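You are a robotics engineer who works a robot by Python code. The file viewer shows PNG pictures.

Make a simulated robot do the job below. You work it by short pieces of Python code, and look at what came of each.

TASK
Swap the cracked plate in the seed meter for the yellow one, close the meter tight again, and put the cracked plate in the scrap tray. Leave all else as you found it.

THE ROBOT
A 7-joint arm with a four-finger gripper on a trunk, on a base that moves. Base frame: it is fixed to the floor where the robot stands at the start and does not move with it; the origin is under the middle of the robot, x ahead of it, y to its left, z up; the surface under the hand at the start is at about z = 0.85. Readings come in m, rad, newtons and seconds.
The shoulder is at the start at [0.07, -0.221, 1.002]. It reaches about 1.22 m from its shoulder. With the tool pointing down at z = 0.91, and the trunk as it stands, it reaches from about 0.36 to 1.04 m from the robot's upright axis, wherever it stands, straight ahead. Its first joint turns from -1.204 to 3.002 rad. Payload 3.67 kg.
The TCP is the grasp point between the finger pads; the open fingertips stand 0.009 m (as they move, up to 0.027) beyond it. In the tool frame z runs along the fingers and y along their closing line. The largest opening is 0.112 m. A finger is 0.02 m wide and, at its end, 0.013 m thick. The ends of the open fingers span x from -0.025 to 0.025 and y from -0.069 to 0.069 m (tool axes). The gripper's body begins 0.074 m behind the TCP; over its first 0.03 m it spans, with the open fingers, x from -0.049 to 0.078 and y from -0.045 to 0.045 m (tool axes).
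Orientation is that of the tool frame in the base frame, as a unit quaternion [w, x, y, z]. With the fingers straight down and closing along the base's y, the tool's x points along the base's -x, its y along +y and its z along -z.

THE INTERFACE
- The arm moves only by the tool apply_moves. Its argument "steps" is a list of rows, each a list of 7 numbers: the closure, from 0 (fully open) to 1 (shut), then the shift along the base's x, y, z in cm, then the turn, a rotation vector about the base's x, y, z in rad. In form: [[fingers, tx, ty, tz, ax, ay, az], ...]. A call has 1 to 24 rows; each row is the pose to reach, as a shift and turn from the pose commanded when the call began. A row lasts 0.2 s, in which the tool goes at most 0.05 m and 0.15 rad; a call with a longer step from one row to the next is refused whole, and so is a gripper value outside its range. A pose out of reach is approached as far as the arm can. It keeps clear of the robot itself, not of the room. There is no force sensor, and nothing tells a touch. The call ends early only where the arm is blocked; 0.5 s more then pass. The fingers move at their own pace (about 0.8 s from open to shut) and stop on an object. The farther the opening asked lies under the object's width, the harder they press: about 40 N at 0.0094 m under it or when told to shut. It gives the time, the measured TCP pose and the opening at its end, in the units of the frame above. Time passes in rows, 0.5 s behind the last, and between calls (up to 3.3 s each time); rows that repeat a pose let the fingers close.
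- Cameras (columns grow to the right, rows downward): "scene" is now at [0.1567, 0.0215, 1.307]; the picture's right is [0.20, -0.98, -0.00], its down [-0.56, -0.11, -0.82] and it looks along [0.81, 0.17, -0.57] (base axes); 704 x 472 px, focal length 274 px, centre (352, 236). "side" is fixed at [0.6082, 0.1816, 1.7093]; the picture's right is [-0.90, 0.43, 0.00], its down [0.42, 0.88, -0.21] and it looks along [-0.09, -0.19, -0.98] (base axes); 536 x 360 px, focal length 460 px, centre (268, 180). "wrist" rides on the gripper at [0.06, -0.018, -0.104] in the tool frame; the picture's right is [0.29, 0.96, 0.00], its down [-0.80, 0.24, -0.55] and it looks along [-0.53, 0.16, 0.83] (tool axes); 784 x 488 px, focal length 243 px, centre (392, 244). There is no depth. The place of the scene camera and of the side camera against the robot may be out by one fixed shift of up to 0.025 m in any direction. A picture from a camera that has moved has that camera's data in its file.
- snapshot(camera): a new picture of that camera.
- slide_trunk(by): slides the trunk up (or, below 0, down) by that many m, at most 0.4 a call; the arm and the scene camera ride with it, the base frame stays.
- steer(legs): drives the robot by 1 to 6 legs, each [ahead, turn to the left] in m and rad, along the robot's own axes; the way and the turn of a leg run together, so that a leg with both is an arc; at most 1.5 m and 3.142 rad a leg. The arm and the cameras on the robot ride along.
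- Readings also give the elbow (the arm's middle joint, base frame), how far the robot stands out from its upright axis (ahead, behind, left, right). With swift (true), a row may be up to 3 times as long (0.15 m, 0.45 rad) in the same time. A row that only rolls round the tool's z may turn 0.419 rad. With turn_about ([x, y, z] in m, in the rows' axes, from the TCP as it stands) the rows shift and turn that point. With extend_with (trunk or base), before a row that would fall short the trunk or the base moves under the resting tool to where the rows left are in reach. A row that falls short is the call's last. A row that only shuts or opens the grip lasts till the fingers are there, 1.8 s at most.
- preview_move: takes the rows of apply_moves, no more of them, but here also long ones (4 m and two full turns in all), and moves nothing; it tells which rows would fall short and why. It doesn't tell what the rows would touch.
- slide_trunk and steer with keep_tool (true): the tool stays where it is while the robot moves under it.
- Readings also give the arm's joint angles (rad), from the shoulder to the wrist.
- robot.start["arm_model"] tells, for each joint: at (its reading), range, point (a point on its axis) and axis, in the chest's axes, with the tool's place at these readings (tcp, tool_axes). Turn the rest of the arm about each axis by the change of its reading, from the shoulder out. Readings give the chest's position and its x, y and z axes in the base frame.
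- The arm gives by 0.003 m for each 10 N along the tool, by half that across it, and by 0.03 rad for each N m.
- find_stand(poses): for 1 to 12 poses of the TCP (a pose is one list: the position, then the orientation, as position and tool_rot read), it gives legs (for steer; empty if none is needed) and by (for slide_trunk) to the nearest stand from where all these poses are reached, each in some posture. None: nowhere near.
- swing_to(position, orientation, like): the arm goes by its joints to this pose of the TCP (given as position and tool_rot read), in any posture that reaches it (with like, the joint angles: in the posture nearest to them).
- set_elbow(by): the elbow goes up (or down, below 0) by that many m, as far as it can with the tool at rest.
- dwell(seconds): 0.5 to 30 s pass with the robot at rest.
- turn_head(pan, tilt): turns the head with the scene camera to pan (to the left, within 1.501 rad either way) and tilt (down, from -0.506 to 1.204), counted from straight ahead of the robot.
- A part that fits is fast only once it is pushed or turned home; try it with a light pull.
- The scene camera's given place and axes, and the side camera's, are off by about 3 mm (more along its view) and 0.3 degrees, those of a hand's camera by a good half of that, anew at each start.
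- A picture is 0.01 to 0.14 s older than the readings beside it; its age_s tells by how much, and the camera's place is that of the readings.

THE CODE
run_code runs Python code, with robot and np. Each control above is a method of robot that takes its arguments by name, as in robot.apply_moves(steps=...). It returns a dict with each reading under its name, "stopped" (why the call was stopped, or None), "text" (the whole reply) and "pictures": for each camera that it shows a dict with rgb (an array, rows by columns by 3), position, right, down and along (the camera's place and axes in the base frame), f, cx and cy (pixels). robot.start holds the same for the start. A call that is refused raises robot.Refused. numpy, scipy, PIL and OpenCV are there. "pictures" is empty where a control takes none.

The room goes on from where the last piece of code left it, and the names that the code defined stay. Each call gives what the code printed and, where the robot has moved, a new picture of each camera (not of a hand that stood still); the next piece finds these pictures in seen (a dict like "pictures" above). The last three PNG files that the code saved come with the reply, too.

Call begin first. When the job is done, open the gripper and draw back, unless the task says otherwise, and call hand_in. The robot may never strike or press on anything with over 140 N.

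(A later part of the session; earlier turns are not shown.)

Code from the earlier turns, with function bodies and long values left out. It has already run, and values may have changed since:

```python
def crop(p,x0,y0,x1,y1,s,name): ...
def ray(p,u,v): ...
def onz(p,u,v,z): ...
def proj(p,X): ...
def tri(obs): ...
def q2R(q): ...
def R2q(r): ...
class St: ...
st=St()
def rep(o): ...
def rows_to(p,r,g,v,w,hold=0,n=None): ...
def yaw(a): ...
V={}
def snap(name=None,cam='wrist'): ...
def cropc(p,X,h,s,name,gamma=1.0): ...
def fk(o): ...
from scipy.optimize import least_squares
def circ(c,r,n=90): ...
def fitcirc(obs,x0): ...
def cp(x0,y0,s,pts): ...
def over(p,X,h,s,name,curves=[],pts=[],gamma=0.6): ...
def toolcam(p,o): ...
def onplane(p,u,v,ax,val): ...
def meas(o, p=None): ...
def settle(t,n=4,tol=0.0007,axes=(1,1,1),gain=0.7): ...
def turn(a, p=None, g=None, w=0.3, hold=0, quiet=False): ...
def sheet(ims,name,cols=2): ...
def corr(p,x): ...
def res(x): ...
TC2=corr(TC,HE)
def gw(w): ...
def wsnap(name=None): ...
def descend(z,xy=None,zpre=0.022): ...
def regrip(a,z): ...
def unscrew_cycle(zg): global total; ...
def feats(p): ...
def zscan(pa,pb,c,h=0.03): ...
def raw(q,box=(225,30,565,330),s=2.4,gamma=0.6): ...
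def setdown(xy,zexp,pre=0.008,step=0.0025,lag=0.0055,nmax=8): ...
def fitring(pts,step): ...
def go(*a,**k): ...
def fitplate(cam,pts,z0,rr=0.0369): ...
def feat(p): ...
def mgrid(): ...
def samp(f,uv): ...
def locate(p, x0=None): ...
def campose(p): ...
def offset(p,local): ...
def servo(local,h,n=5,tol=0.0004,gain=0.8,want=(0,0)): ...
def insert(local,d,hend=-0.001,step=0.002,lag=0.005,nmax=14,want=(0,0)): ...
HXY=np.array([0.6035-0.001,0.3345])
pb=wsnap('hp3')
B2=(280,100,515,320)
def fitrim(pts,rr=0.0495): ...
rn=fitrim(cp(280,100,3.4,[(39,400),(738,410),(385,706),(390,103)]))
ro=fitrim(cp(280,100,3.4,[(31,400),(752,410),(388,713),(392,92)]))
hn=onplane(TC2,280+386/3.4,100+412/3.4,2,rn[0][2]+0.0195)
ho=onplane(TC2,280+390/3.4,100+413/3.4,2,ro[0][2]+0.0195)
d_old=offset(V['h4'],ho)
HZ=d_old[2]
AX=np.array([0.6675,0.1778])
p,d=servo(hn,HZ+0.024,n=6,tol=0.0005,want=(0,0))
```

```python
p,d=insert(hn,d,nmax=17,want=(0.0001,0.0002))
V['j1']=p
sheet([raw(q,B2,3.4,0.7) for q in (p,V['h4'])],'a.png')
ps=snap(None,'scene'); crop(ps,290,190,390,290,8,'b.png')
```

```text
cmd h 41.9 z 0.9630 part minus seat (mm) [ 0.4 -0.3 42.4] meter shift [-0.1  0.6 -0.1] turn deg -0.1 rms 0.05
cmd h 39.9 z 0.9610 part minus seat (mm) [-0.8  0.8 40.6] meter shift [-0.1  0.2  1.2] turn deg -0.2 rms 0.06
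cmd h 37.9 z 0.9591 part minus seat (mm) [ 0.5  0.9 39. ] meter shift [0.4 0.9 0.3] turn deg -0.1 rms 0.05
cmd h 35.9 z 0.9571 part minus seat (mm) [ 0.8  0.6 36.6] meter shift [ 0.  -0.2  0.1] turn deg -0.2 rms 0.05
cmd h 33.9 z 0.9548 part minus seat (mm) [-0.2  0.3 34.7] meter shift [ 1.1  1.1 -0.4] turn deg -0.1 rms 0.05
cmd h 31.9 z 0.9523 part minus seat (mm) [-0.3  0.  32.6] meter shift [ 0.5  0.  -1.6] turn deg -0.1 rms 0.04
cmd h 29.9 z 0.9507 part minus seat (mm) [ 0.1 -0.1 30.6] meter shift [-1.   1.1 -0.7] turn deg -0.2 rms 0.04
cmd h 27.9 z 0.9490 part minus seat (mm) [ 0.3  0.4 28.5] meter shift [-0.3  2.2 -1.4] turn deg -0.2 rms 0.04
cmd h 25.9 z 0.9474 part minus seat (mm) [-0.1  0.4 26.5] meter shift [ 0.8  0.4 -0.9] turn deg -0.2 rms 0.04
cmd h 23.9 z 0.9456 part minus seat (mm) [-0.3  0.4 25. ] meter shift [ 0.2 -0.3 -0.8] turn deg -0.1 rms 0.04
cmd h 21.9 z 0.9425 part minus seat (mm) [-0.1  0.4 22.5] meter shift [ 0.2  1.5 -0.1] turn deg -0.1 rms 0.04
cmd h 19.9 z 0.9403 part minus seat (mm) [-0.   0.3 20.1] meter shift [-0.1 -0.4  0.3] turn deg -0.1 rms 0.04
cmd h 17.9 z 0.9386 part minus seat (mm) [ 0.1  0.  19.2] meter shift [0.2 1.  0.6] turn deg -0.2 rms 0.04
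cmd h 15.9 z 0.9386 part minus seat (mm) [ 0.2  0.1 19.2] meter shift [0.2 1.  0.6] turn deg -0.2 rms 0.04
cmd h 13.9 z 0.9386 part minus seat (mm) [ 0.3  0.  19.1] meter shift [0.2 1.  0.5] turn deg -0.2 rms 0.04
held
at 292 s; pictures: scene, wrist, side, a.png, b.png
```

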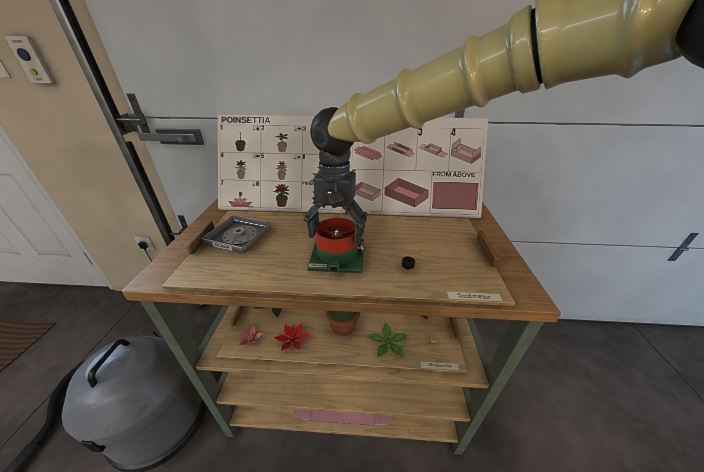

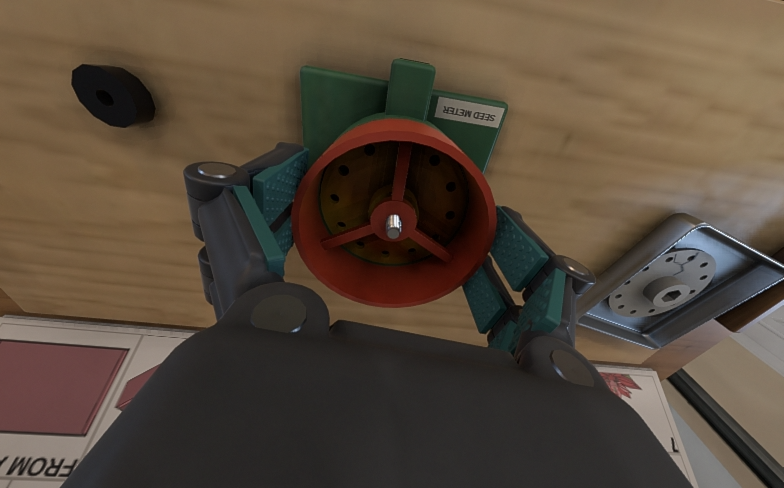

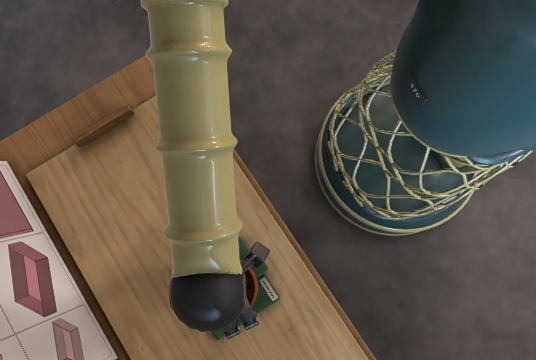

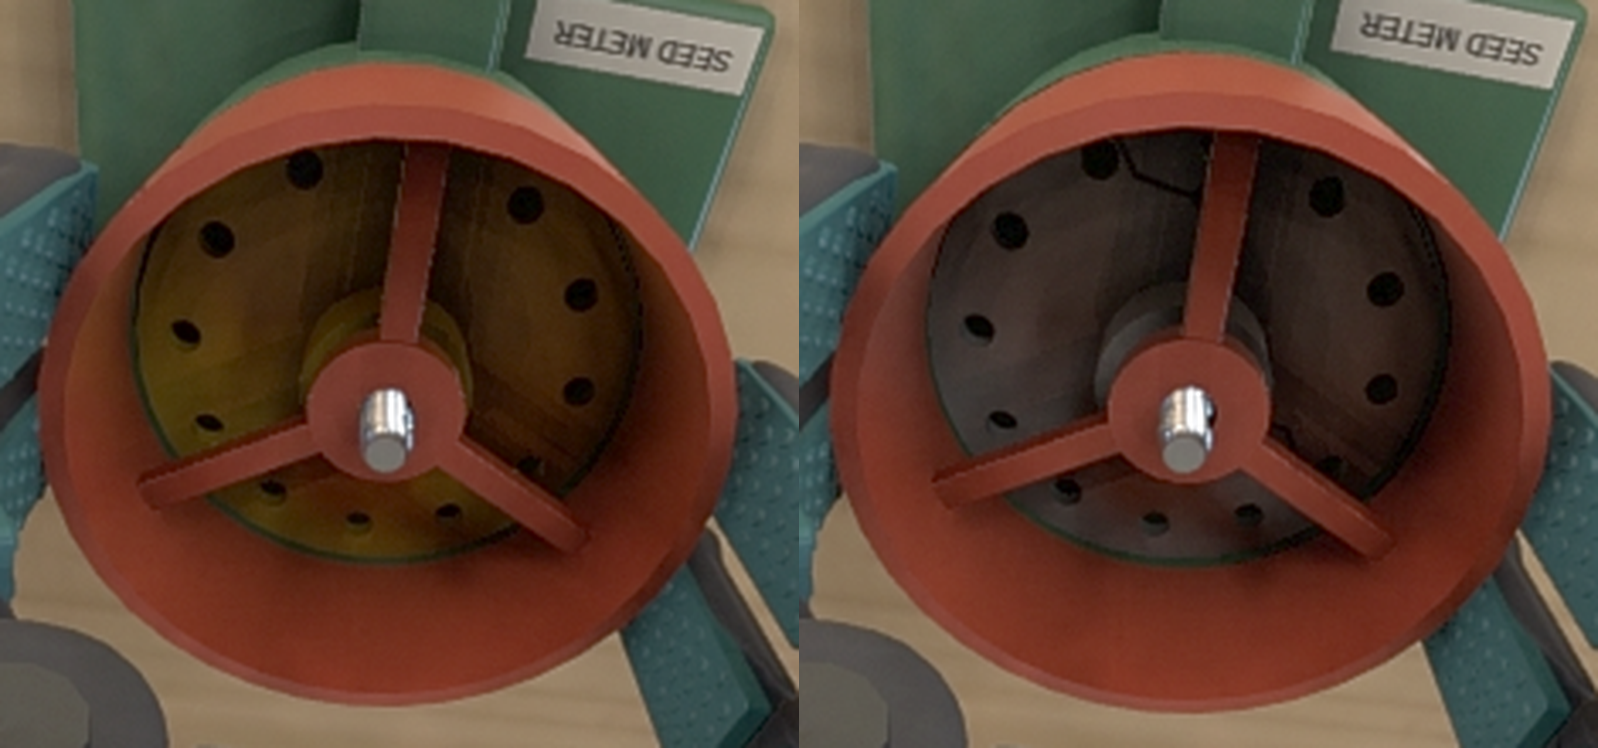

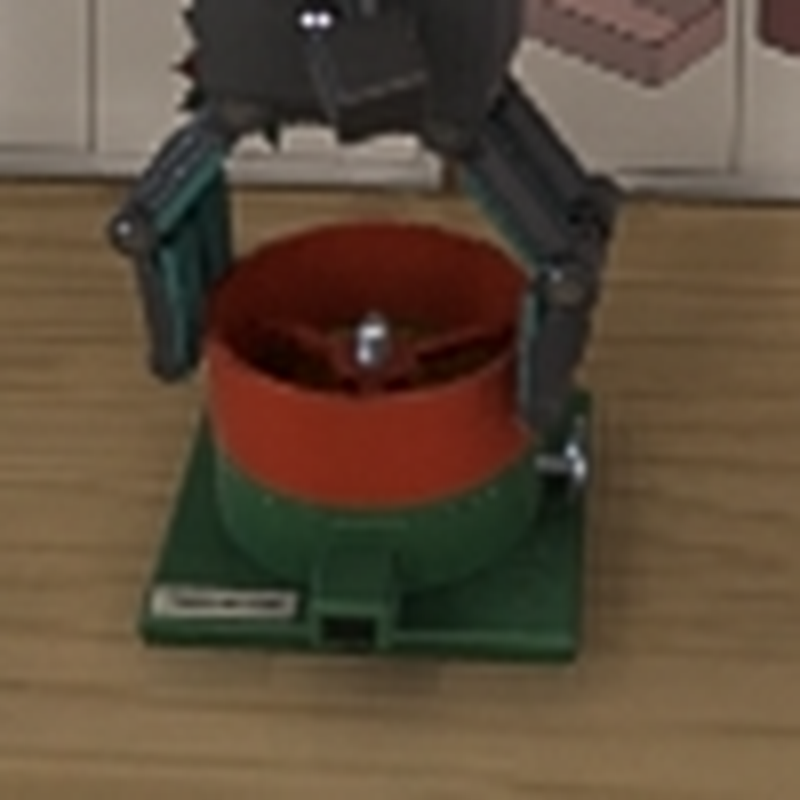

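```python
go(st.p+[0,0,0.004],v=0.004,hold=1,quiet=True)
go(g=0,hold=3)
go(st.p+[0,0,0.03],v=0.006,quiet=True)
go([st.p[0],st.p[1],1.0],v=0.02,hold=1); V['j2']=wsnap()
KP=np.array([0.6595,0.0015])
go([KP[0],KP[1],1.0],v=0.035,g=gw(0.048),quiet=True)
go([KP[0],KP[1],0.93],v=0.02,hold=2); p=wsnap('kp1')
over(p,[KP[0],KP[1],0.879],60,6,'a.png',pts=[[KP[0],KP[1],0.879]]);
```

```text
t 294.1 pos [0.6668, 0.1766, 0.9388] err(mm) [-0.8 -1.3 -0.3] roterr [ 0.004  0.    -0.006] w 0.112 stopped None J [2.302, 0.07, 0.998, 1.646, -0.794, -1.141, 1.18]
t 296.6 pos [0.6666, 0.1755, 0.9995] err(mm) [-1.  -2.4 -0.5] roterr [ 0.004  0.    -0.006] w 0.112 stopped None J [2.349, 0.087, 1.04, 1.6, -0.75, -1.232, 1.15]
t 299.8 pos [0.6578, 0.0013, 0.9284] err(mm) [-1.7 -0.2 -1.6] roterr [ 0.002  0.    -0.006] w 0.0483 stopped None J [2.36, 0.37, 0.904, 1.89, -0.908, -1.124, 1.114]
a.png origin 333 137 scale 6
at 300 s; pictures: scene, wrist, side, a.png
```

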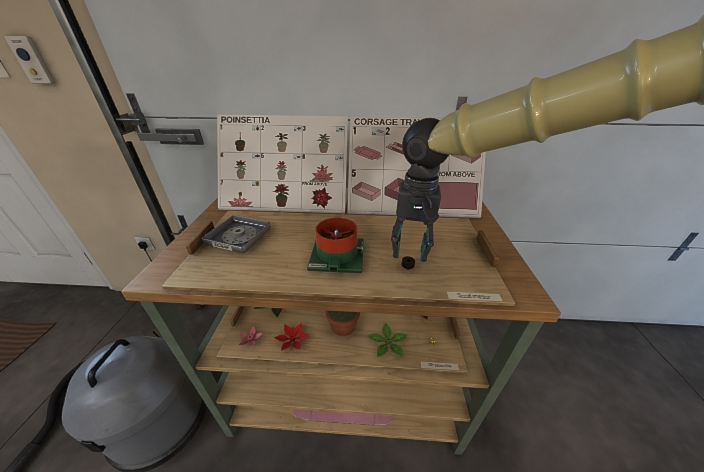

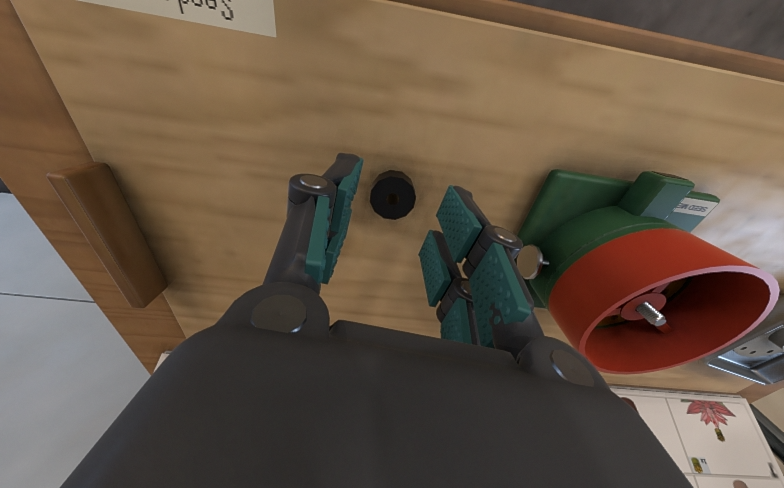

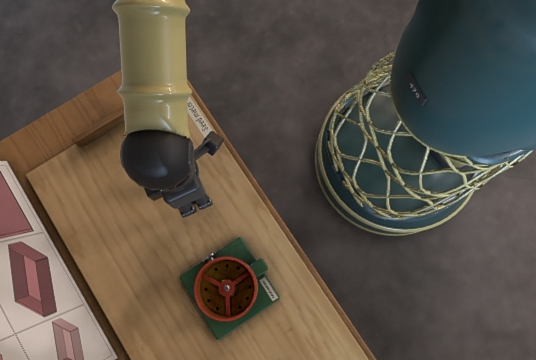

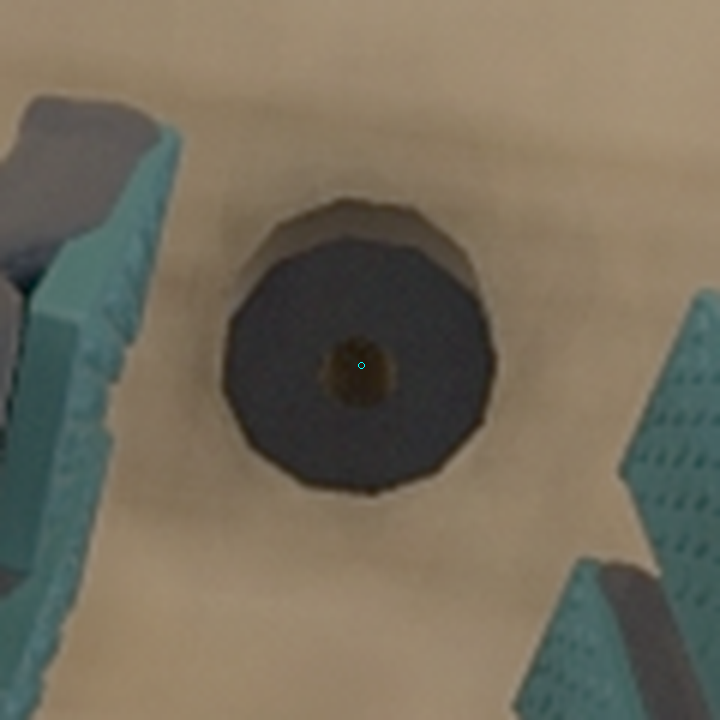

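```python
descend(0.8912,xy=np.array([0.6602,0.0013]),zpre=0.02)
o=go(g=gw(0.017),hold=4); KN_GRIP=np.array(o['position'])
go(st.p+[0,0,0.02],v=0.006,quiet=True)
go([st.p[0],st.p[1],1.01],v=0.025,hold=1); pb=wsnap('kp2')
B3=(345,165,445,265)
sheet([raw(q,B3,8,0.55) for q in (pb,V['kn_dn'])],'a.png')
```

```text
settled [0.6596, 0.0002, 0.9107] res [-0.6 -1.1 -0.5] cmd off [ 0.1 -1.  -0.1] n 2
settled [0.6604, 0.0005, 0.8911] res [ 0.2 -0.8 -0.1] cmd off [ 0.1 -1.  -0.1] n 0
t 305.1 pos [0.6604, -0.0, 0.8911] err(mm) [ 0.1 -0.2  0. ] roterr [ 0.002  0.002 -0.006] w 0.0279 stopped None J [2.323, 0.36, 0.873, 1.904, -0.948, -1.068, 1.129]
t 307.6 pos [0.6612, -0.0004, 1.008] err(mm) [ 0.9 -0.6 -2. ] roterr [ 0.002  0.002 -0.006] w 0.0279 stopped None J [2.428, 0.386, 0.951, 1.826, -0.826, -1.244, 1.058]
at 308 s; pictures: scene, wrist, side, a.png
```

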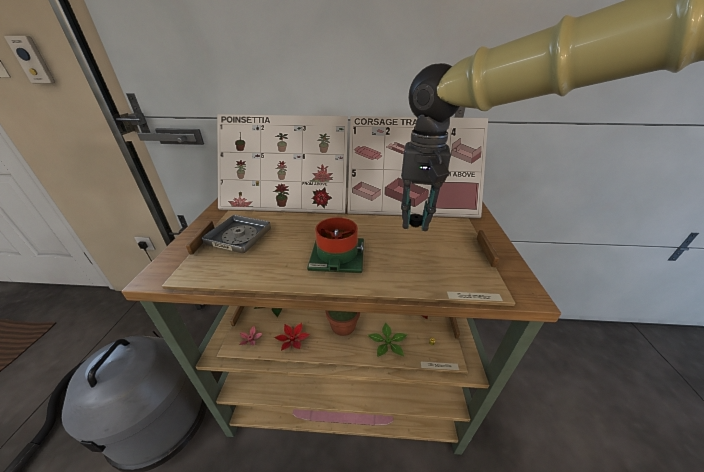

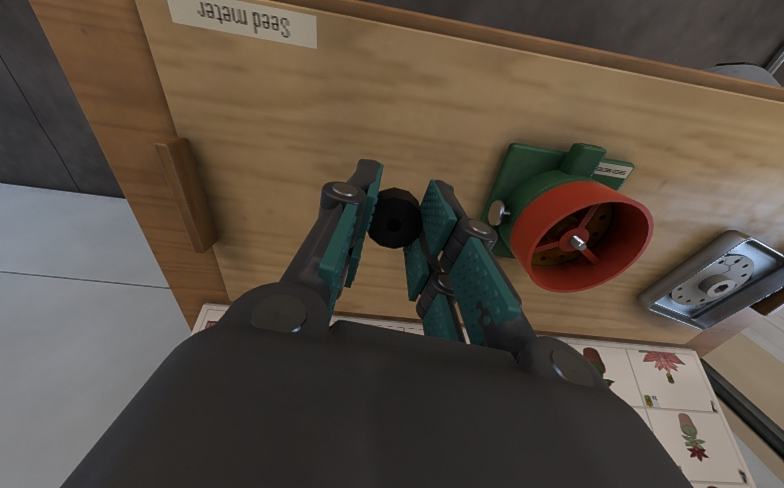

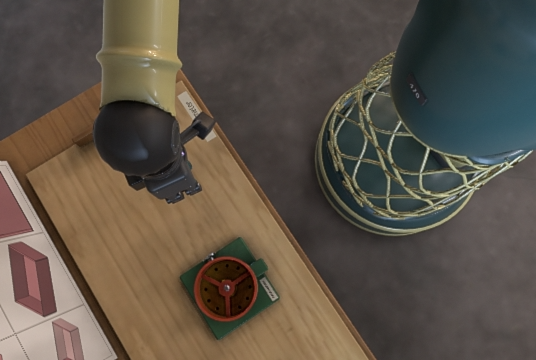

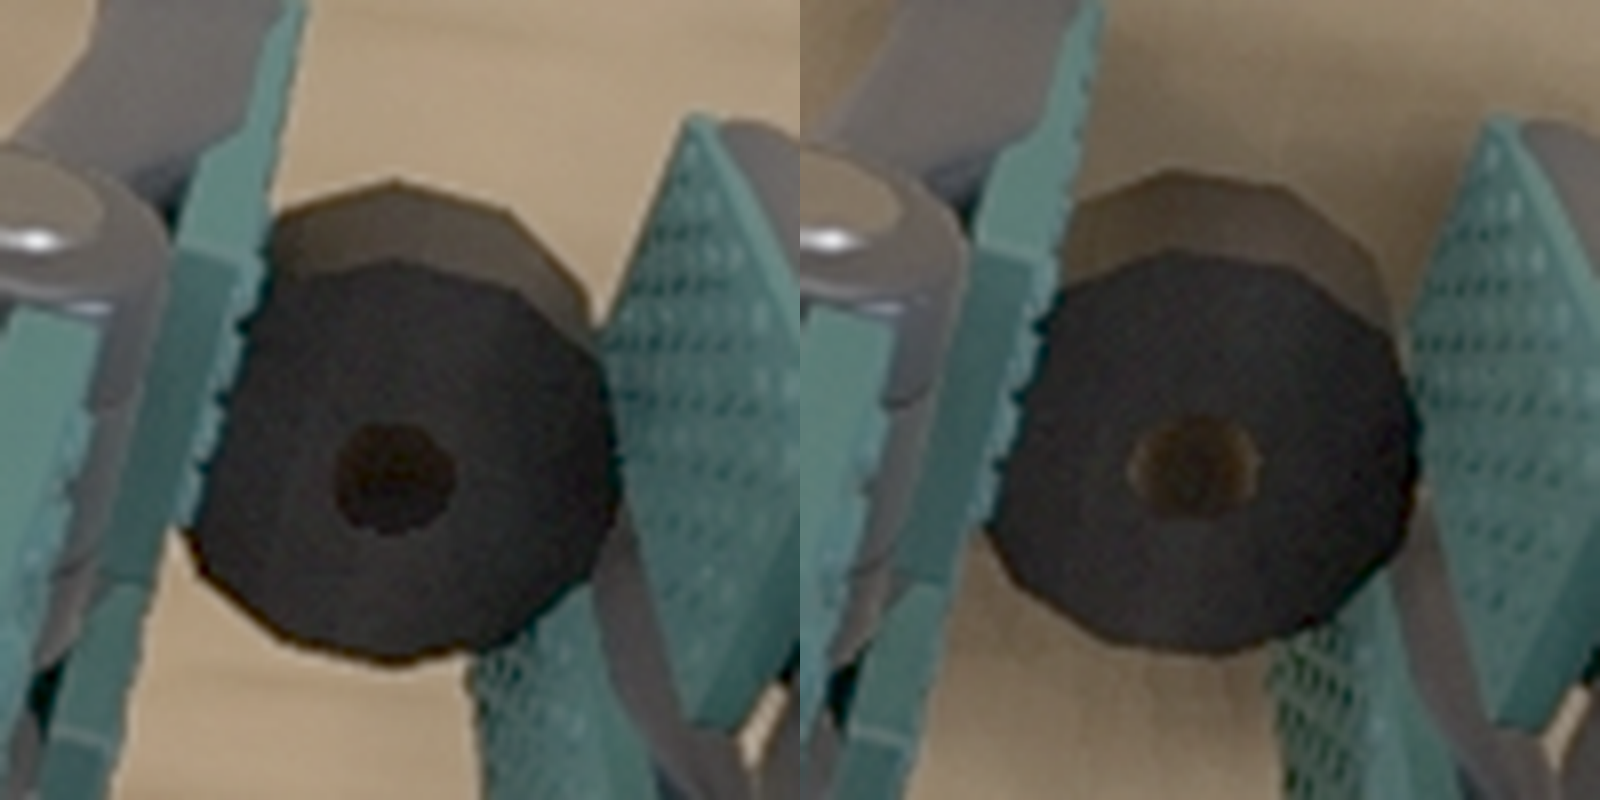

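```python
kn=onplane(TC2,345+394/8,165+478/8,2,0.0115); print(kn)
go([AX[0],AX[1],1.01],v=0.025,hold=1)
go([AX[0],AX[1],0.978],v=0.008,hold=2)
p,d=servo(kn,0.055,n=7,tol=0.0004,gain=0.6,want=(0.0001,0.0002))
p,d=insert(kn,d,step=0.0015,nmax=12,lag=0.004,want=(0.0001,0.0002))
V['kk0']=p; print(st.p,st.last['position'])
raw(p,B2,3.4,0.6).save('a.png')
```

```text
[-0.0006 -0.0004  0.0115]
t 309.7 pos [0.6692, 0.1759, 1.0095] err(mm) [ 1.7 -1.9 -0.5] roterr [ 0.002  0.002 -0.006] w 0.0279 stopped None J [2.356, 0.086, 1.042, 1.587, -0.74, -1.248, 1.141]
t 311.1 pos [0.6659, 0.1764, 0.9782] err(mm) [-1.6 -1.4  0.2] roterr [ 0.     0.002 -0.006] w 0.0279 stopped None J [2.334, 0.082, 1.023, 1.62, -0.764, -1.199, 1.161]
part minus seat (mm) [ 0.  -1.8 62.3] meter shift [ 0.5 -0.9 -1. ] turn deg -0.1 rms 0.06
part minus seat (mm) [-0.2  0.5 54.4] meter shift [0.9 0.3 0.4] turn deg -0.2 rms 0.05
cmd h 52.9 z 0.9680 part minus seat (mm) [-0.8  0.1 53.1] meter shift [-0.   0.5  0.2] turn deg -0.1 rms 0.06
cmd h 51.4 z 0.9680 part minus seat (mm) [-0.5 -0.1 51.4] meter shift [-0.2 -0.6 -0.5] turn deg -0.1 rms 0.05
cmd h 49.9 z 0.9656 part minus seat (mm) [ 0.4  1.  50.3] meter shift [ 0.3  0.3 -1.8] turn deg -0.1 rms 0.05
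cmd h 48.4 z 0.9645 part minus seat (mm) [ 0.6  0.4 49.7] meter shift [-0.1  1.  -0.2] turn deg -0.1 rms 0.05
cmd h 46.9 z 0.9643 part minus seat (mm) [ 0.6  0.6 49.7] meter shift [ 1.   0.4 -0.6] turn deg -0.0 rms 0.05
cmd h 45.4 z 0.9617 part minus seat (mm) [ 0.6  0.3 46. ] meter shift [ 0.2  0.4 -0.3] turn deg -0.2 rms 0.05
cmd h 43.9 z 0.9600 part minus seat (mm) [ 0.7 -0.1 44.8] meter shift [0.8 1.4 0.3] turn deg -0.3 rms 0.05
cmd h 42.4 z 0.9591 part minus seat (mm) [ 1.  -0.5 43.6] meter shift [ 0.4  1.3 -1.4] turn deg 0.2 rms 0.05
cmd h 40.9 z 0.9590 part minus seat (mm) [ 1.  -0.3 43.6] meter shift [ 0.3  1.2 -1.4] turn deg 0.2 rms 0.05
cmd h 39.4 z 0.9590 part minus seat (mm) [ 0.9 -0.3 43.6] meter shift [ 0.3  1.2 -1.4] turn deg 0.2 rms 0.05
held
[0.6664 0.1791 0.9557] [0.667, 0.1777, 0.959]
at 317 s; pictures: scene, wrist, side, a.png
```

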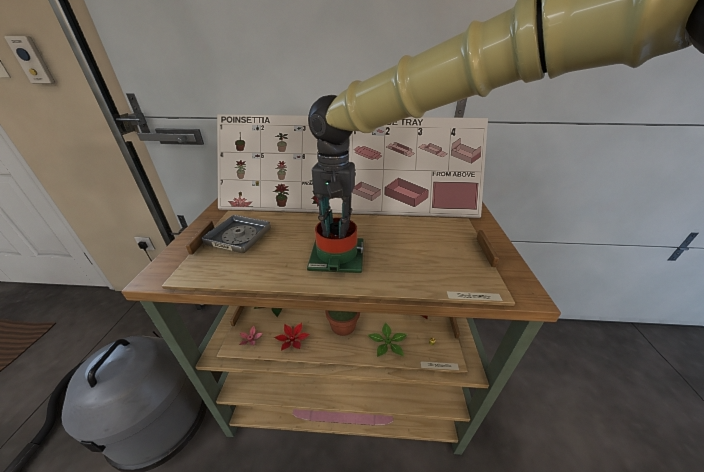

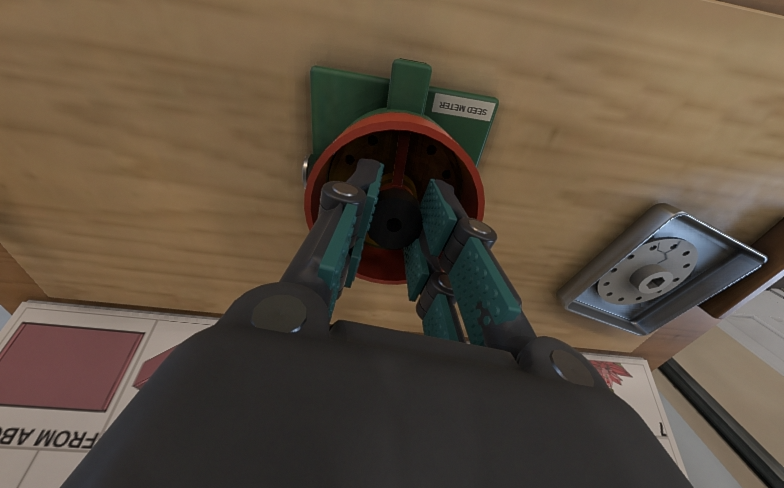

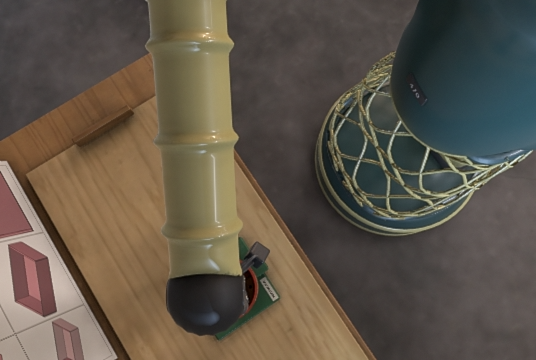

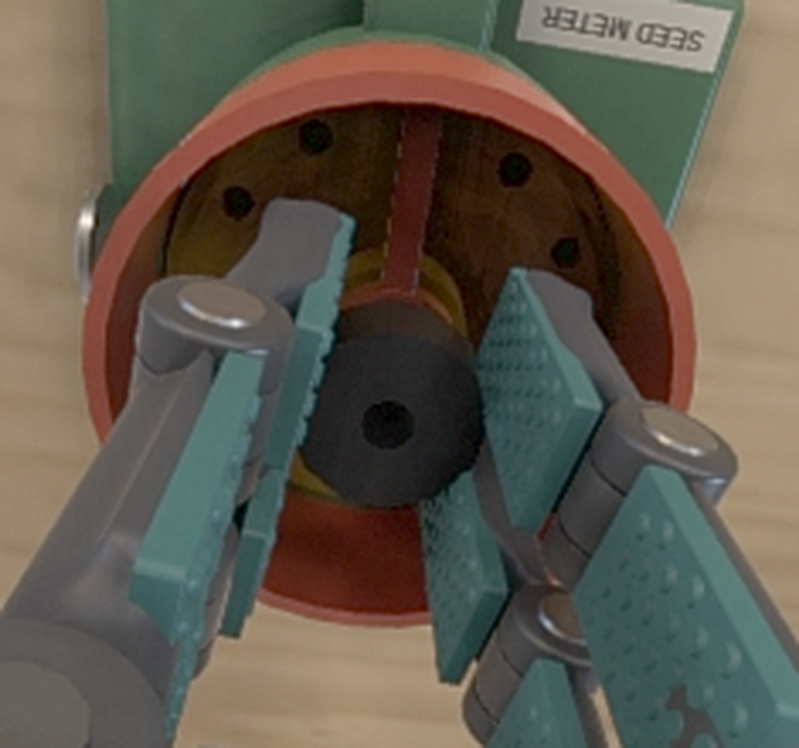

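```python
def meter_yaw(p,hs=0.0638,x0=None):
    f=feat(p); x0=np.array([0.6675,0.1778,np.radians(7.7)]) if x0 is None else x0
    xs=np.arange(-0.08,0.08,0.001); gx,gy=np.meshgrid(xs,xs); gx=gx.ravel(); gy=gy.ravel()
    c,s=np.cos(x0[2]),np.sin(x0[2]); P=np.stack([x0[0]+c*gx-s*gy,x0[1]+s*gx+c*gy,np.full(len(gx),0.868)],1)
    cd=np.array(p['position'])[:2]-x0[:2]; cd/=np.linalg.norm(cd); d=P[:,:2]-x0[:2]; rr=np.linalg.norm(d,axis=1)
    ok=((d@cd)/np.maximum(rr,1e-6)>0.45)&(rr>0.062)&(np.abs(np.maximum(abs(gx),abs(gy))-hs)<0.012)
    ok&=~((gx<0)&(abs(gy)<0.024))&~((gy<0)&(abs(gx)<0.024))&~((gx<0)&(gy>0)&(gx>-0.061)&(gy<0.061))
    P=P[ok]; v=samp(f,proj(p,P)); lo,hi=np.percentile(v,[10,90]); v=np.clip((v-lo)/(hi-lo),0,1)
    def res(x):
        c,s=np.cos(x[2]),np.sin(x[2]); d=P[:,:2]-x[:2]; a=c*d[:,0]+s*d[:,1]; b=-s*d[:,0]+c*d[:,1]
        m=1/(1+np.exp((np.maximum(abs(a),abs(b))-hs)/0.0007)); return np.r_[m-v,(x[:2]-x0[:2])/0.002]
    s=least_squares(res,x0,x_scale=[.001,.001,.01],loss='soft_l1',f_scale=0.3); return s.x
for k in('k0','k1','k2','k3','k4','k6','c1','kk0'):
    x=meter_yaw(V[k]); print(k,x[:2],round(np.degrees(x[2]),1))
AX=np.array([0.6675,0.1778])
tot=0.0
def screw(angles,press=0.002,w=0.15,tq=0.012,pics=None,dy=2.5):
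    global tot
    for a in angles:
        a0=st.yaw; z=st.last['position'][2]
        o=turn(a,p=[AX[0],AX[1],z-press],w=w,hold=1,quiet=True); tot+=a0-a
        e=(q2R(o['tool_rot'])*st.r.inv()).as_rotvec()[2]; p=wsnap(); x=meter_yaw(p)
        if pics is not None: pics.append(p)
        print('yaw %.2f tot %.1f pos %s lag %.3f w %.4f meter %s %.1f'%(a,tot,o['position'],e,o['width'],x[:2],np.degrees(x[2])),o['stopped'])
        if o['stopped'] or e>tq or np.degrees(x[2])<7.7-dy: return False
    return True
pics=[]
screw([-0.5,-1.0,-1.5,-2.1],pics=pics)
sheet([raw(q,(255,20,535,300),2,0.7) for q in pics],'a.png')
```

```text
k0 [0.6649 0.1738] 7.8
k1 [0.665  0.1738] 7.8
k2 [0.6631 0.1737] 8.2
k3 [0.6668 0.1743] 8.0
k4 [0.6655 0.1744] 8.3
k6 [0.6656 0.176 ] 8.2
c1 [0.6668 0.1761] 7.8
kk0 [0.6671 0.1777] 8.0
yaw -0.50 tot 0.5 pos [0.6671, 0.1777, 0.9589] lag 0.003 w 0.0279 meter [0.6662 0.1782] 7.9 None
yaw -1.00 tot 1.0 pos [0.6671, 0.1777, 0.9588] lag -0.002 w 0.0279 meter [0.6669 0.1794] 7.8 None
yaw -1.50 tot 1.5 pos [0.667, 0.1777, 0.9587] lag -0.003 w 0.0279 meter [0.668  0.1778] 7.8 None
yaw -2.10 tot 2.1 pos [0.667, 0.1777, 0.9586] lag -0.002 w 0.0279 meter [0.6675 0.1779] 7.8 None
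at 322 s; pictures: scene, wrist, side, a.png
```

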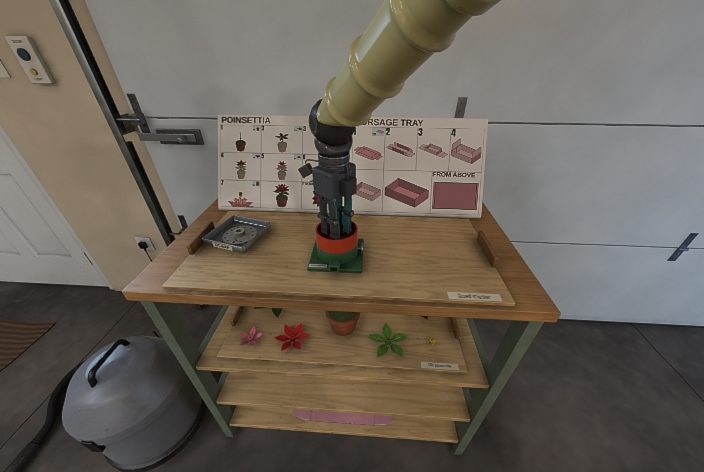

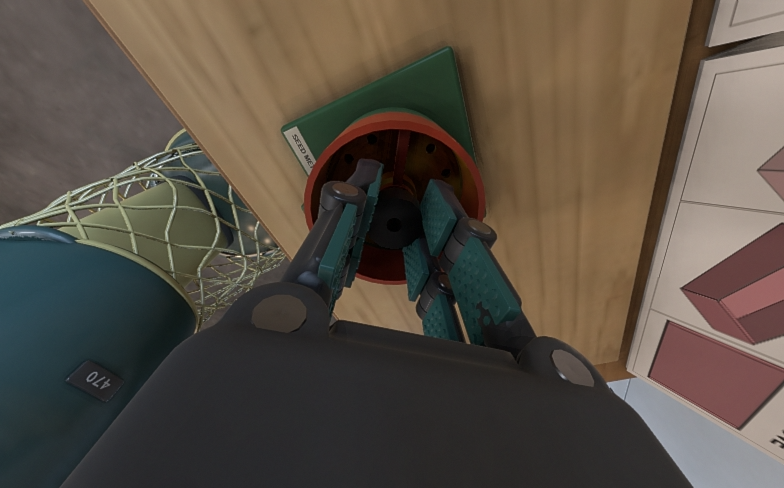

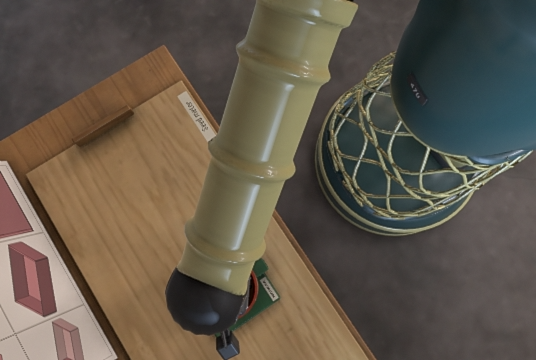

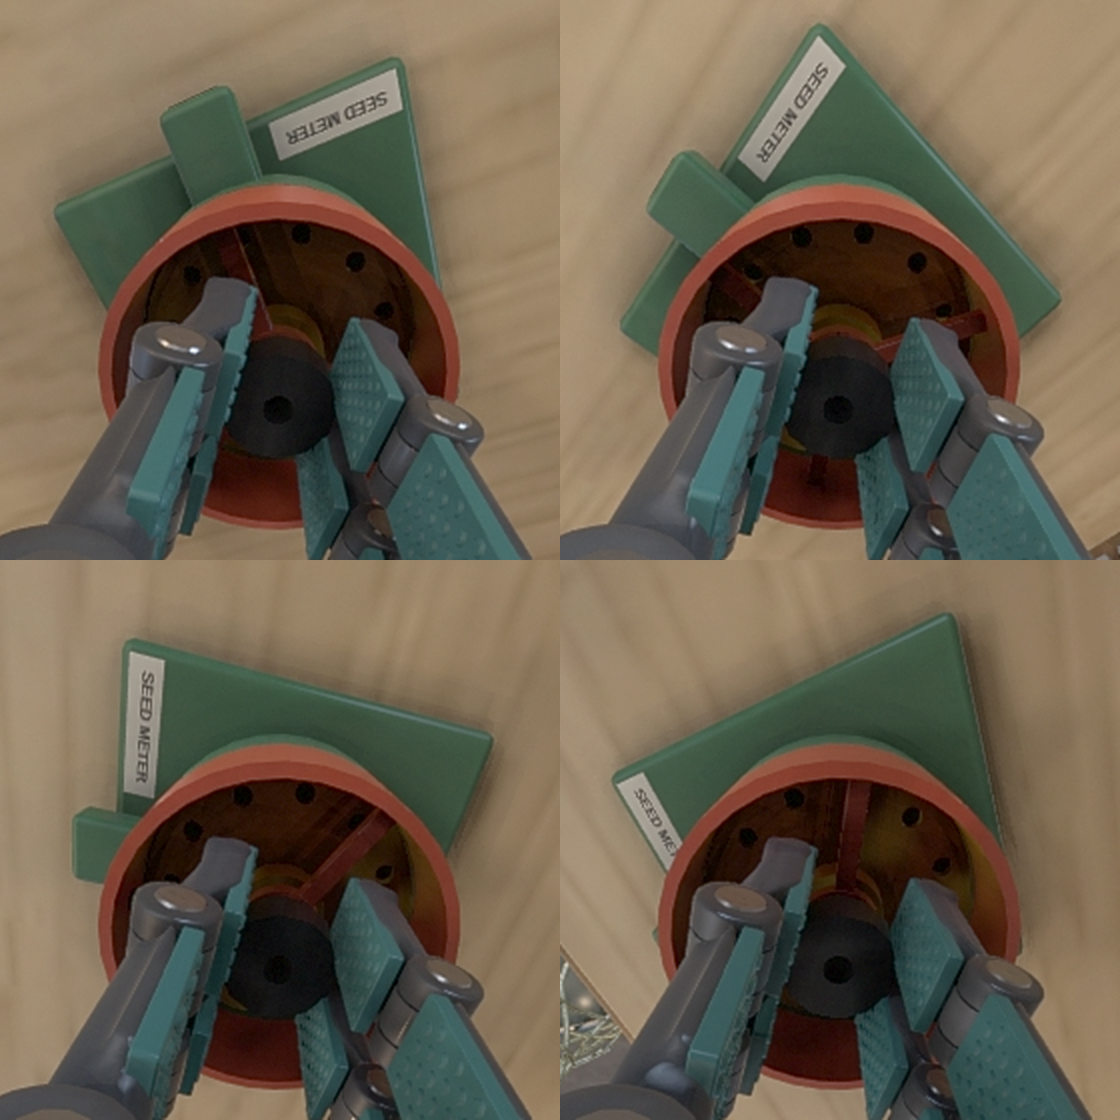

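```python
AX=np.array([0.6672,0.1778])
def stroke(zg,angles,**k):
    go([st.p[0],st.p[1],st.last['position'][2]],v=0.003,hold=1,quiet=True)
    regrip(3.4,zg)
    return screw(angles,**k)
full=[2.6,1.8,1.0,0.2,-0.6,-1.4,-2.1]
ok=stroke(0.958,full,w=0.2)
if ok: ok=stroke(0.957,full,w=0.2)
print(ok,tot)
```

```text
settled [0.6675, 0.1773, 0.9793] res [ 0.3 -0.5 -0.7] cmd off [ 0.4 -0.3  0.7] n 1
settled [0.6672, 0.178, 0.9574] res [ 0.   0.2 -0.6] cmd off [ 1.5  0.1 -0.1] n 1
t 333.4 pos [0.667, 0.1784, 0.9574] err(mm) [-1.7  0.5 -0.5] roterr [-0.001  0.006 -0.006] w 0.0276 stopped None J [1.913, 0.202, 1.504, 1.627, -1.23, -1.559, -1.984]
yaw 2.60 tot 2.9 pos [0.6669, 0.1785, 0.9572] lag -0.001 w 0.0276 meter [0.6672 0.1768] 7.8 None
yaw 1.80 tot 3.7 pos [0.6669, 0.1785, 0.9571] lag 0.001 w 0.0276 meter [0.6665 0.1781] 8.0 None
yaw 1.00 tot 4.5 pos [0.667, 0.1784, 0.9569] lag 0.002 w 0.0276 meter [0.6671 0.1757] 7.8 None
yaw 0.20 tot 5.3 pos [0.6664, 0.1784, 0.9565] lag 0.002 w 0.0276 meter [0.6662 0.1779] 8.0 None
yaw -0.60 tot 6.1 pos [0.6664, 0.1783, 0.9564] lag -0.001 w 0.0276 meter [0.667  0.1789] 7.8 None
yaw -1.40 tot 6.9 pos [0.6663, 0.1783, 0.9562] lag -0.004 w 0.0276 meter [0.6664 0.178 ] 7.8 None
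yaw -2.10 tot 7.6 pos [0.6663, 0.1782, 0.9561] lag -0.002 w 0.0276 meter [0.6673 0.1787] 7.8 None
settled [0.6672, 0.176, 0.9768] res [ 0.  -1.8 -2.2] cmd off [ 0.7 -0.5 -0.3] n 2
settled [0.6677, 0.177, 0.9563] res [ 0.5 -0.8 -0.7] cmd off [ 0.7 -0.5 -0.3] n 0
t 354.0 pos [0.6673, 0.1785, 0.9566] err(mm) [-0.6  1.2 -0.1] roterr [-0.004  0.003 -0.004] w 0.0275 stopped None J [1.892, 0.202, 1.527, 1.628, -1.251, -1.58, -1.976]
yaw 2.60 tot 8.4 pos [0.6673, 0.1785, 0.9564] lag -0.003 w 0.0275 meter [0.6664 0.1771] 7.9 None
yaw 1.80 tot 9.2 pos [0.6673, 0.1785, 0.9562] lag -0.004 w 0.0275 meter [0.6661 0.1776] 8.0 None
yaw 1.00 tot 10.0 pos [0.6673, 0.1785, 0.9561] lag -0.007 w 0.0275 meter [0.6664 0.1768] 7.9 None
yaw 0.20 tot 10.8 pos [0.6667, 0.1774, 0.9559] lag -0.008 w 0.0275 meter [0.6661 0.1765] 7.8 None
yaw -0.60 tot 11.6 pos [0.6667, 0.1774, 0.9558] lag -0.007 w 0.0275 meter [0.6669 0.1778] 7.8 None
yaw -1.40 tot 12.4 pos [0.6666, 0.1774, 0.9556] lag -0.004 w 0.0275 meter [0.6662 0.1776] 7.8 None
yaw -2.10 tot 13.1 pos [0.6666, 0.1774, 0.9554] lag -0.006 w 0.0275 meter [0.6681 0.1781] 7.8 None
True 13.100000000000001
at 362 s; pictures: scene, wrist, side
```

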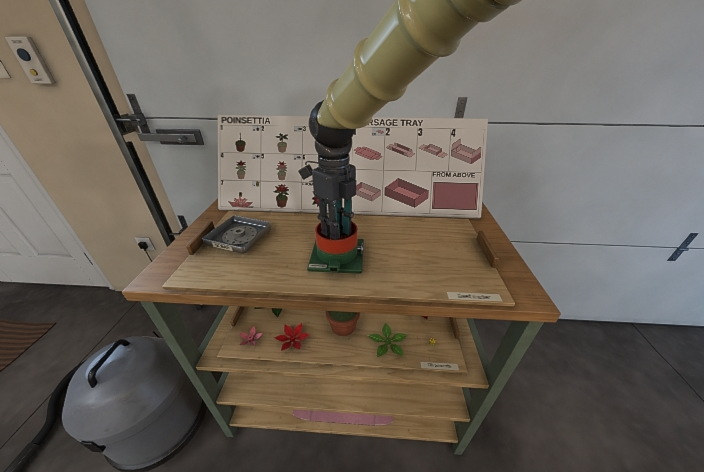

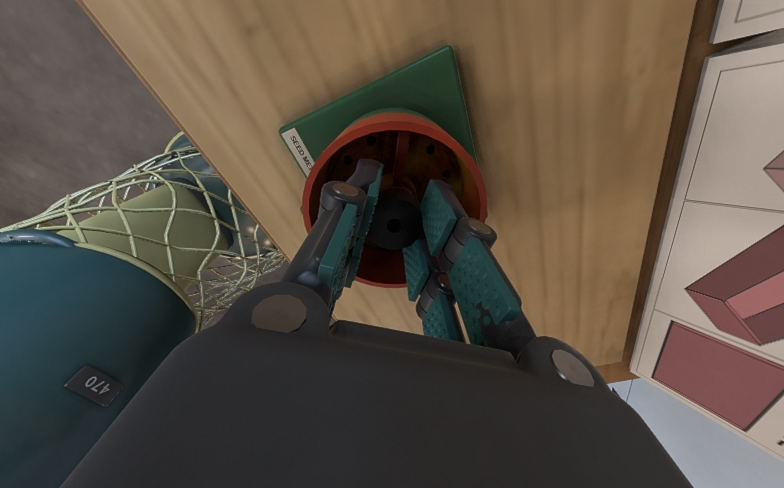

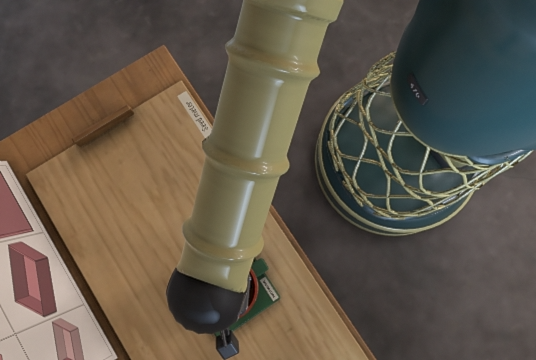

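```python
ok=stroke(0.9565,list(np.linspace(3.4,-2.1,15)[1:]),w=0.2,tq=0.008,dy=1.5)
print(ok,tot)
if ok: ok=stroke(0.956,list(np.linspace(3.4,-2.1,28)[1:]),w=0.1,tq=0.008,dy=1.5)
print(ok,tot)
p=wsnap('s5'); raw(p,B2,3.4,0.6).save('a.png')
```

```text
settled [0.6667, 0.1782, 0.9777] res [-0.5  0.4 -0.8] cmd off [0. 0. 0.] n 0
settled [0.6671, 0.1782, 0.956] res [-0.1  0.4 -0.5] cmd off [0. 0. 0.] n 0
t 372.5 pos [0.6671, 0.1786, 0.9559] err(mm) [-0.1  0.8 -0.6] roterr [ 0.002  0.    -0.008] w 0.0278 stopped None J [1.901, 0.204, 1.517, 1.632, -1.246, -1.566, -1.977]
yaw 3.01 tot 13.5 pos [0.6671, 0.1787, 0.9558] lag -0.002 w 0.0278 meter [0.6668 0.1772] 7.8 None
yaw 2.61 tot 13.9 pos [0.6667, 0.1791, 0.9557] lag -0.003 w 0.0278 meter [0.6671 0.1772] 7.8 None
yaw 2.22 tot 14.3 pos [0.6668, 0.1792, 0.9557] lag 0.002 w 0.0278 meter [0.6675 0.1771] 7.9 None
yaw 1.83 tot 14.7 pos [0.6669, 0.1792, 0.9556] lag -0.001 w 0.0278 meter [0.6667 0.1773] 8.0 None
yaw 1.44 tot 15.1 pos [0.667, 0.1792, 0.9555] lag -0.002 w 0.0278 meter [0.6654 0.1775] 8.0 None
yaw 1.04 tot 15.5 pos [0.6671, 0.1792, 0.9554] lag -0.000 w 0.0278 meter [0.6654 0.1767] 7.8 None
yaw 0.65 tot 15.8 pos [0.6672, 0.1791, 0.9553] lag -0.005 w 0.0278 meter [0.6671 0.178 ] 7.7 None
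yaw 0.26 tot 16.2 pos [0.6672, 0.179, 0.9553] lag -0.006 w 0.0278 meter [0.6659 0.1759] 8.0 None
yaw -0.14 tot 16.6 pos [0.6672, 0.1789, 0.9552] lag -0.004 w 0.0278 meter [0.666  0.1769] 7.9 None
yaw -0.53 tot 17.0 pos [0.6659, 0.1779, 0.9558] lag -0.002 w 0.0278 meter [0.6665 0.1787] 7.9 None
yaw -0.92 tot 17.4 pos [0.6658, 0.1778, 0.9557] lag -0.005 w 0.0278 meter [0.6655 0.1778] 8.0 None
yaw -1.31 tot 17.8 pos [0.6657, 0.1778, 0.9556] lag -0.001 w 0.0278 meter [0.6663 0.1779] 7.8 None
yaw -1.71 tot 18.2 pos [0.6656, 0.1777, 0.9555] lag -0.002 w 0.0278 meter [0.6679 0.1769] 7.8 None
yaw -2.10 tot 18.6 pos [0.6655, 0.1777, 0.9554] lag -0.006 w 0.0278 meter [0.6677 0.1785] 7.8 None
True 18.599999999999994
settled [0.667, 0.1776, 0.9771] res [-0.2 -0.2 -0.9] cmd off [0. 0. 0.] n 0
settled [0.667, 0.177, 0.9559] res [-0.2 -0.8 -0.1] cmd off [-0.7  0.7 -0.6] n 2
t 395.3 pos [0.6671, 0.1774, 0.9559] err(mm) [ 0.6 -1.1  0.5] roterr [ 0.001 -0.004 -0.006] w 0.0278 stopped None J [1.894, 0.204, 1.527, 1.634, -1.257, -1.574, -1.974]
yaw 3.20 tot 18.8 pos [0.6671, 0.1775, 0.9558] lag -0.001 w 0.0278 meter [0.6675 0.1777] 7.9 None
yaw 2.99 tot 19.0 pos [0.6661, 0.1778, 0.9557] lag 0.001 w 0.0278 meter [0.667  0.1775] 7.9 None
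yaw 2.79 tot 19.2 pos [0.6661, 0.1778, 0.9556] lag -0.001 w 0.0278 meter [0.666  0.1778] 8.0 None
yaw 2.59 tot 19.4 pos [0.6662, 0.1779, 0.9556] lag 0.003 w 0.0278 meter [0.6675 0.1772] 7.8 None
yaw 2.38 tot 19.6 pos [0.6662, 0.1779, 0.9555] lag 0.002 w 0.0278 meter [0.667  0.1758] 8.0 None
yaw 2.18 tot 19.8 pos [0.6662, 0.178, 0.9555] lag 0.001 w 0.0278 meter [0.6667 0.1763] 7.9 None
yaw 1.97 tot 20.0 pos [0.6663, 0.178, 0.9554] lag -0.000 w 0.0278 meter [0.6679 0.1765] 8.0 None
yaw 1.77 tot 20.2 pos [0.6664, 0.178, 0.9554] lag 0.000 w 0.0278 meter [0.6668 0.1774] 7.8 None
yaw 1.57 tot 20.4 pos [0.6664, 0.178, 0.9553] lag -0.002 w 0.0278 meter [0.6679 0.177 ] 7.9 None
yaw 1.36 tot 20.6 pos [0.6665, 0.1779, 0.9553] lag -0.005 w 0.0278 meter [0.6658 0.1777] 8.0 None
yaw 1.16 tot 20.8 pos [0.6665, 0.1779, 0.9552] lag -0.002 w 0.0278 meter [0.6656 0.1759] 7.9 None
yaw 0.96 tot 21.0 pos [0.6665, 0.1779, 0.9552] lag -0.001 w 0.0278 meter [0.6662 0.1768] 7.9 None
yaw 0.75 tot 21.2 pos [0.6666, 0.1779, 0.9552] lag -0.005 w 0.0278 meter [0.6661 0.1758] 7.8 None
yaw 0.55 tot 21.5 pos [0.6662, 0.1773, 0.9546] lag 0.001 w 0.0278 meter [0.6671 0.178 ] 7.8 None
yaw 0.34 tot 21.7 pos [0.6662, 0.1772, 0.9545] lag -0.003 w 0.0278 meter [0.667 0.177] 7.9 None
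yaw 0.14 tot 21.9 pos [0.6662, 0.1772, 0.9545] lag -0.005 w 0.0278 meter [0.6658 0.1768] 7.9 None
yaw -0.06 tot 22.1 pos [0.6662, 0.1771, 0.9544] lag 0.001 w 0.0278 meter [0.6655 0.1768] 7.9 None
yaw -0.27 tot 22.3 pos [0.6662, 0.177, 0.9544] lag 0.002 w 0.0278 meter [0.6657 0.1776] 8.0 None
yaw -0.47 tot 22.5 pos [0.6661, 0.177, 0.9543] lag -0.000 w 0.0278 meter [0.6661 0.1786] 8.0 None
yaw -0.67 tot 22.7 pos [0.6661, 0.177, 0.9543] lag -0.005 w 0.0278 meter [0.6655 0.178 ] 7.8 None
yaw -0.88 tot 22.9 pos [0.666, 0.177, 0.9542] lag -0.000 w 0.0278 meter [0.6661 0.1776] 8.1 None
yaw -1.08 tot 23.1 pos [0.6659, 0.1769, 0.9542] lag -0.002 w 0.0278 meter [0.6657 0.1779] 7.8 None
yaw -1.29 tot 23.3 pos [0.6659, 0.1769, 0.9542] lag -0.000 w 0.0278 meter [0.6672 0.178 ] 7.7 None
yaw -1.49 tot 23.5 pos [0.6659, 0.1769, 0.9541] lag 0.002 w 0.0278 meter [0.6657 0.1773] 7.8 None
yaw -1.69 tot 23.7 pos [0.6658, 0.1769, 0.9541] lag -0.001 w 0.0278 meter [0.6672 0.1775] 7.6 None
yaw -1.90 tot 23.9 pos [0.6666, 0.1772, 0.9549] lag -0.001 w 0.0278 meter [0.6669 0.1767] 7.7 None
yaw -2.10 tot 24.1 pos [0.6665, 0.1773, 0.9548] lag -0.002 w 0.0278 meter [0.667  0.1782] 7.9 None
True 24.09999999999996
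at 420 s; pictures: scene, wrist, side, a.png
```

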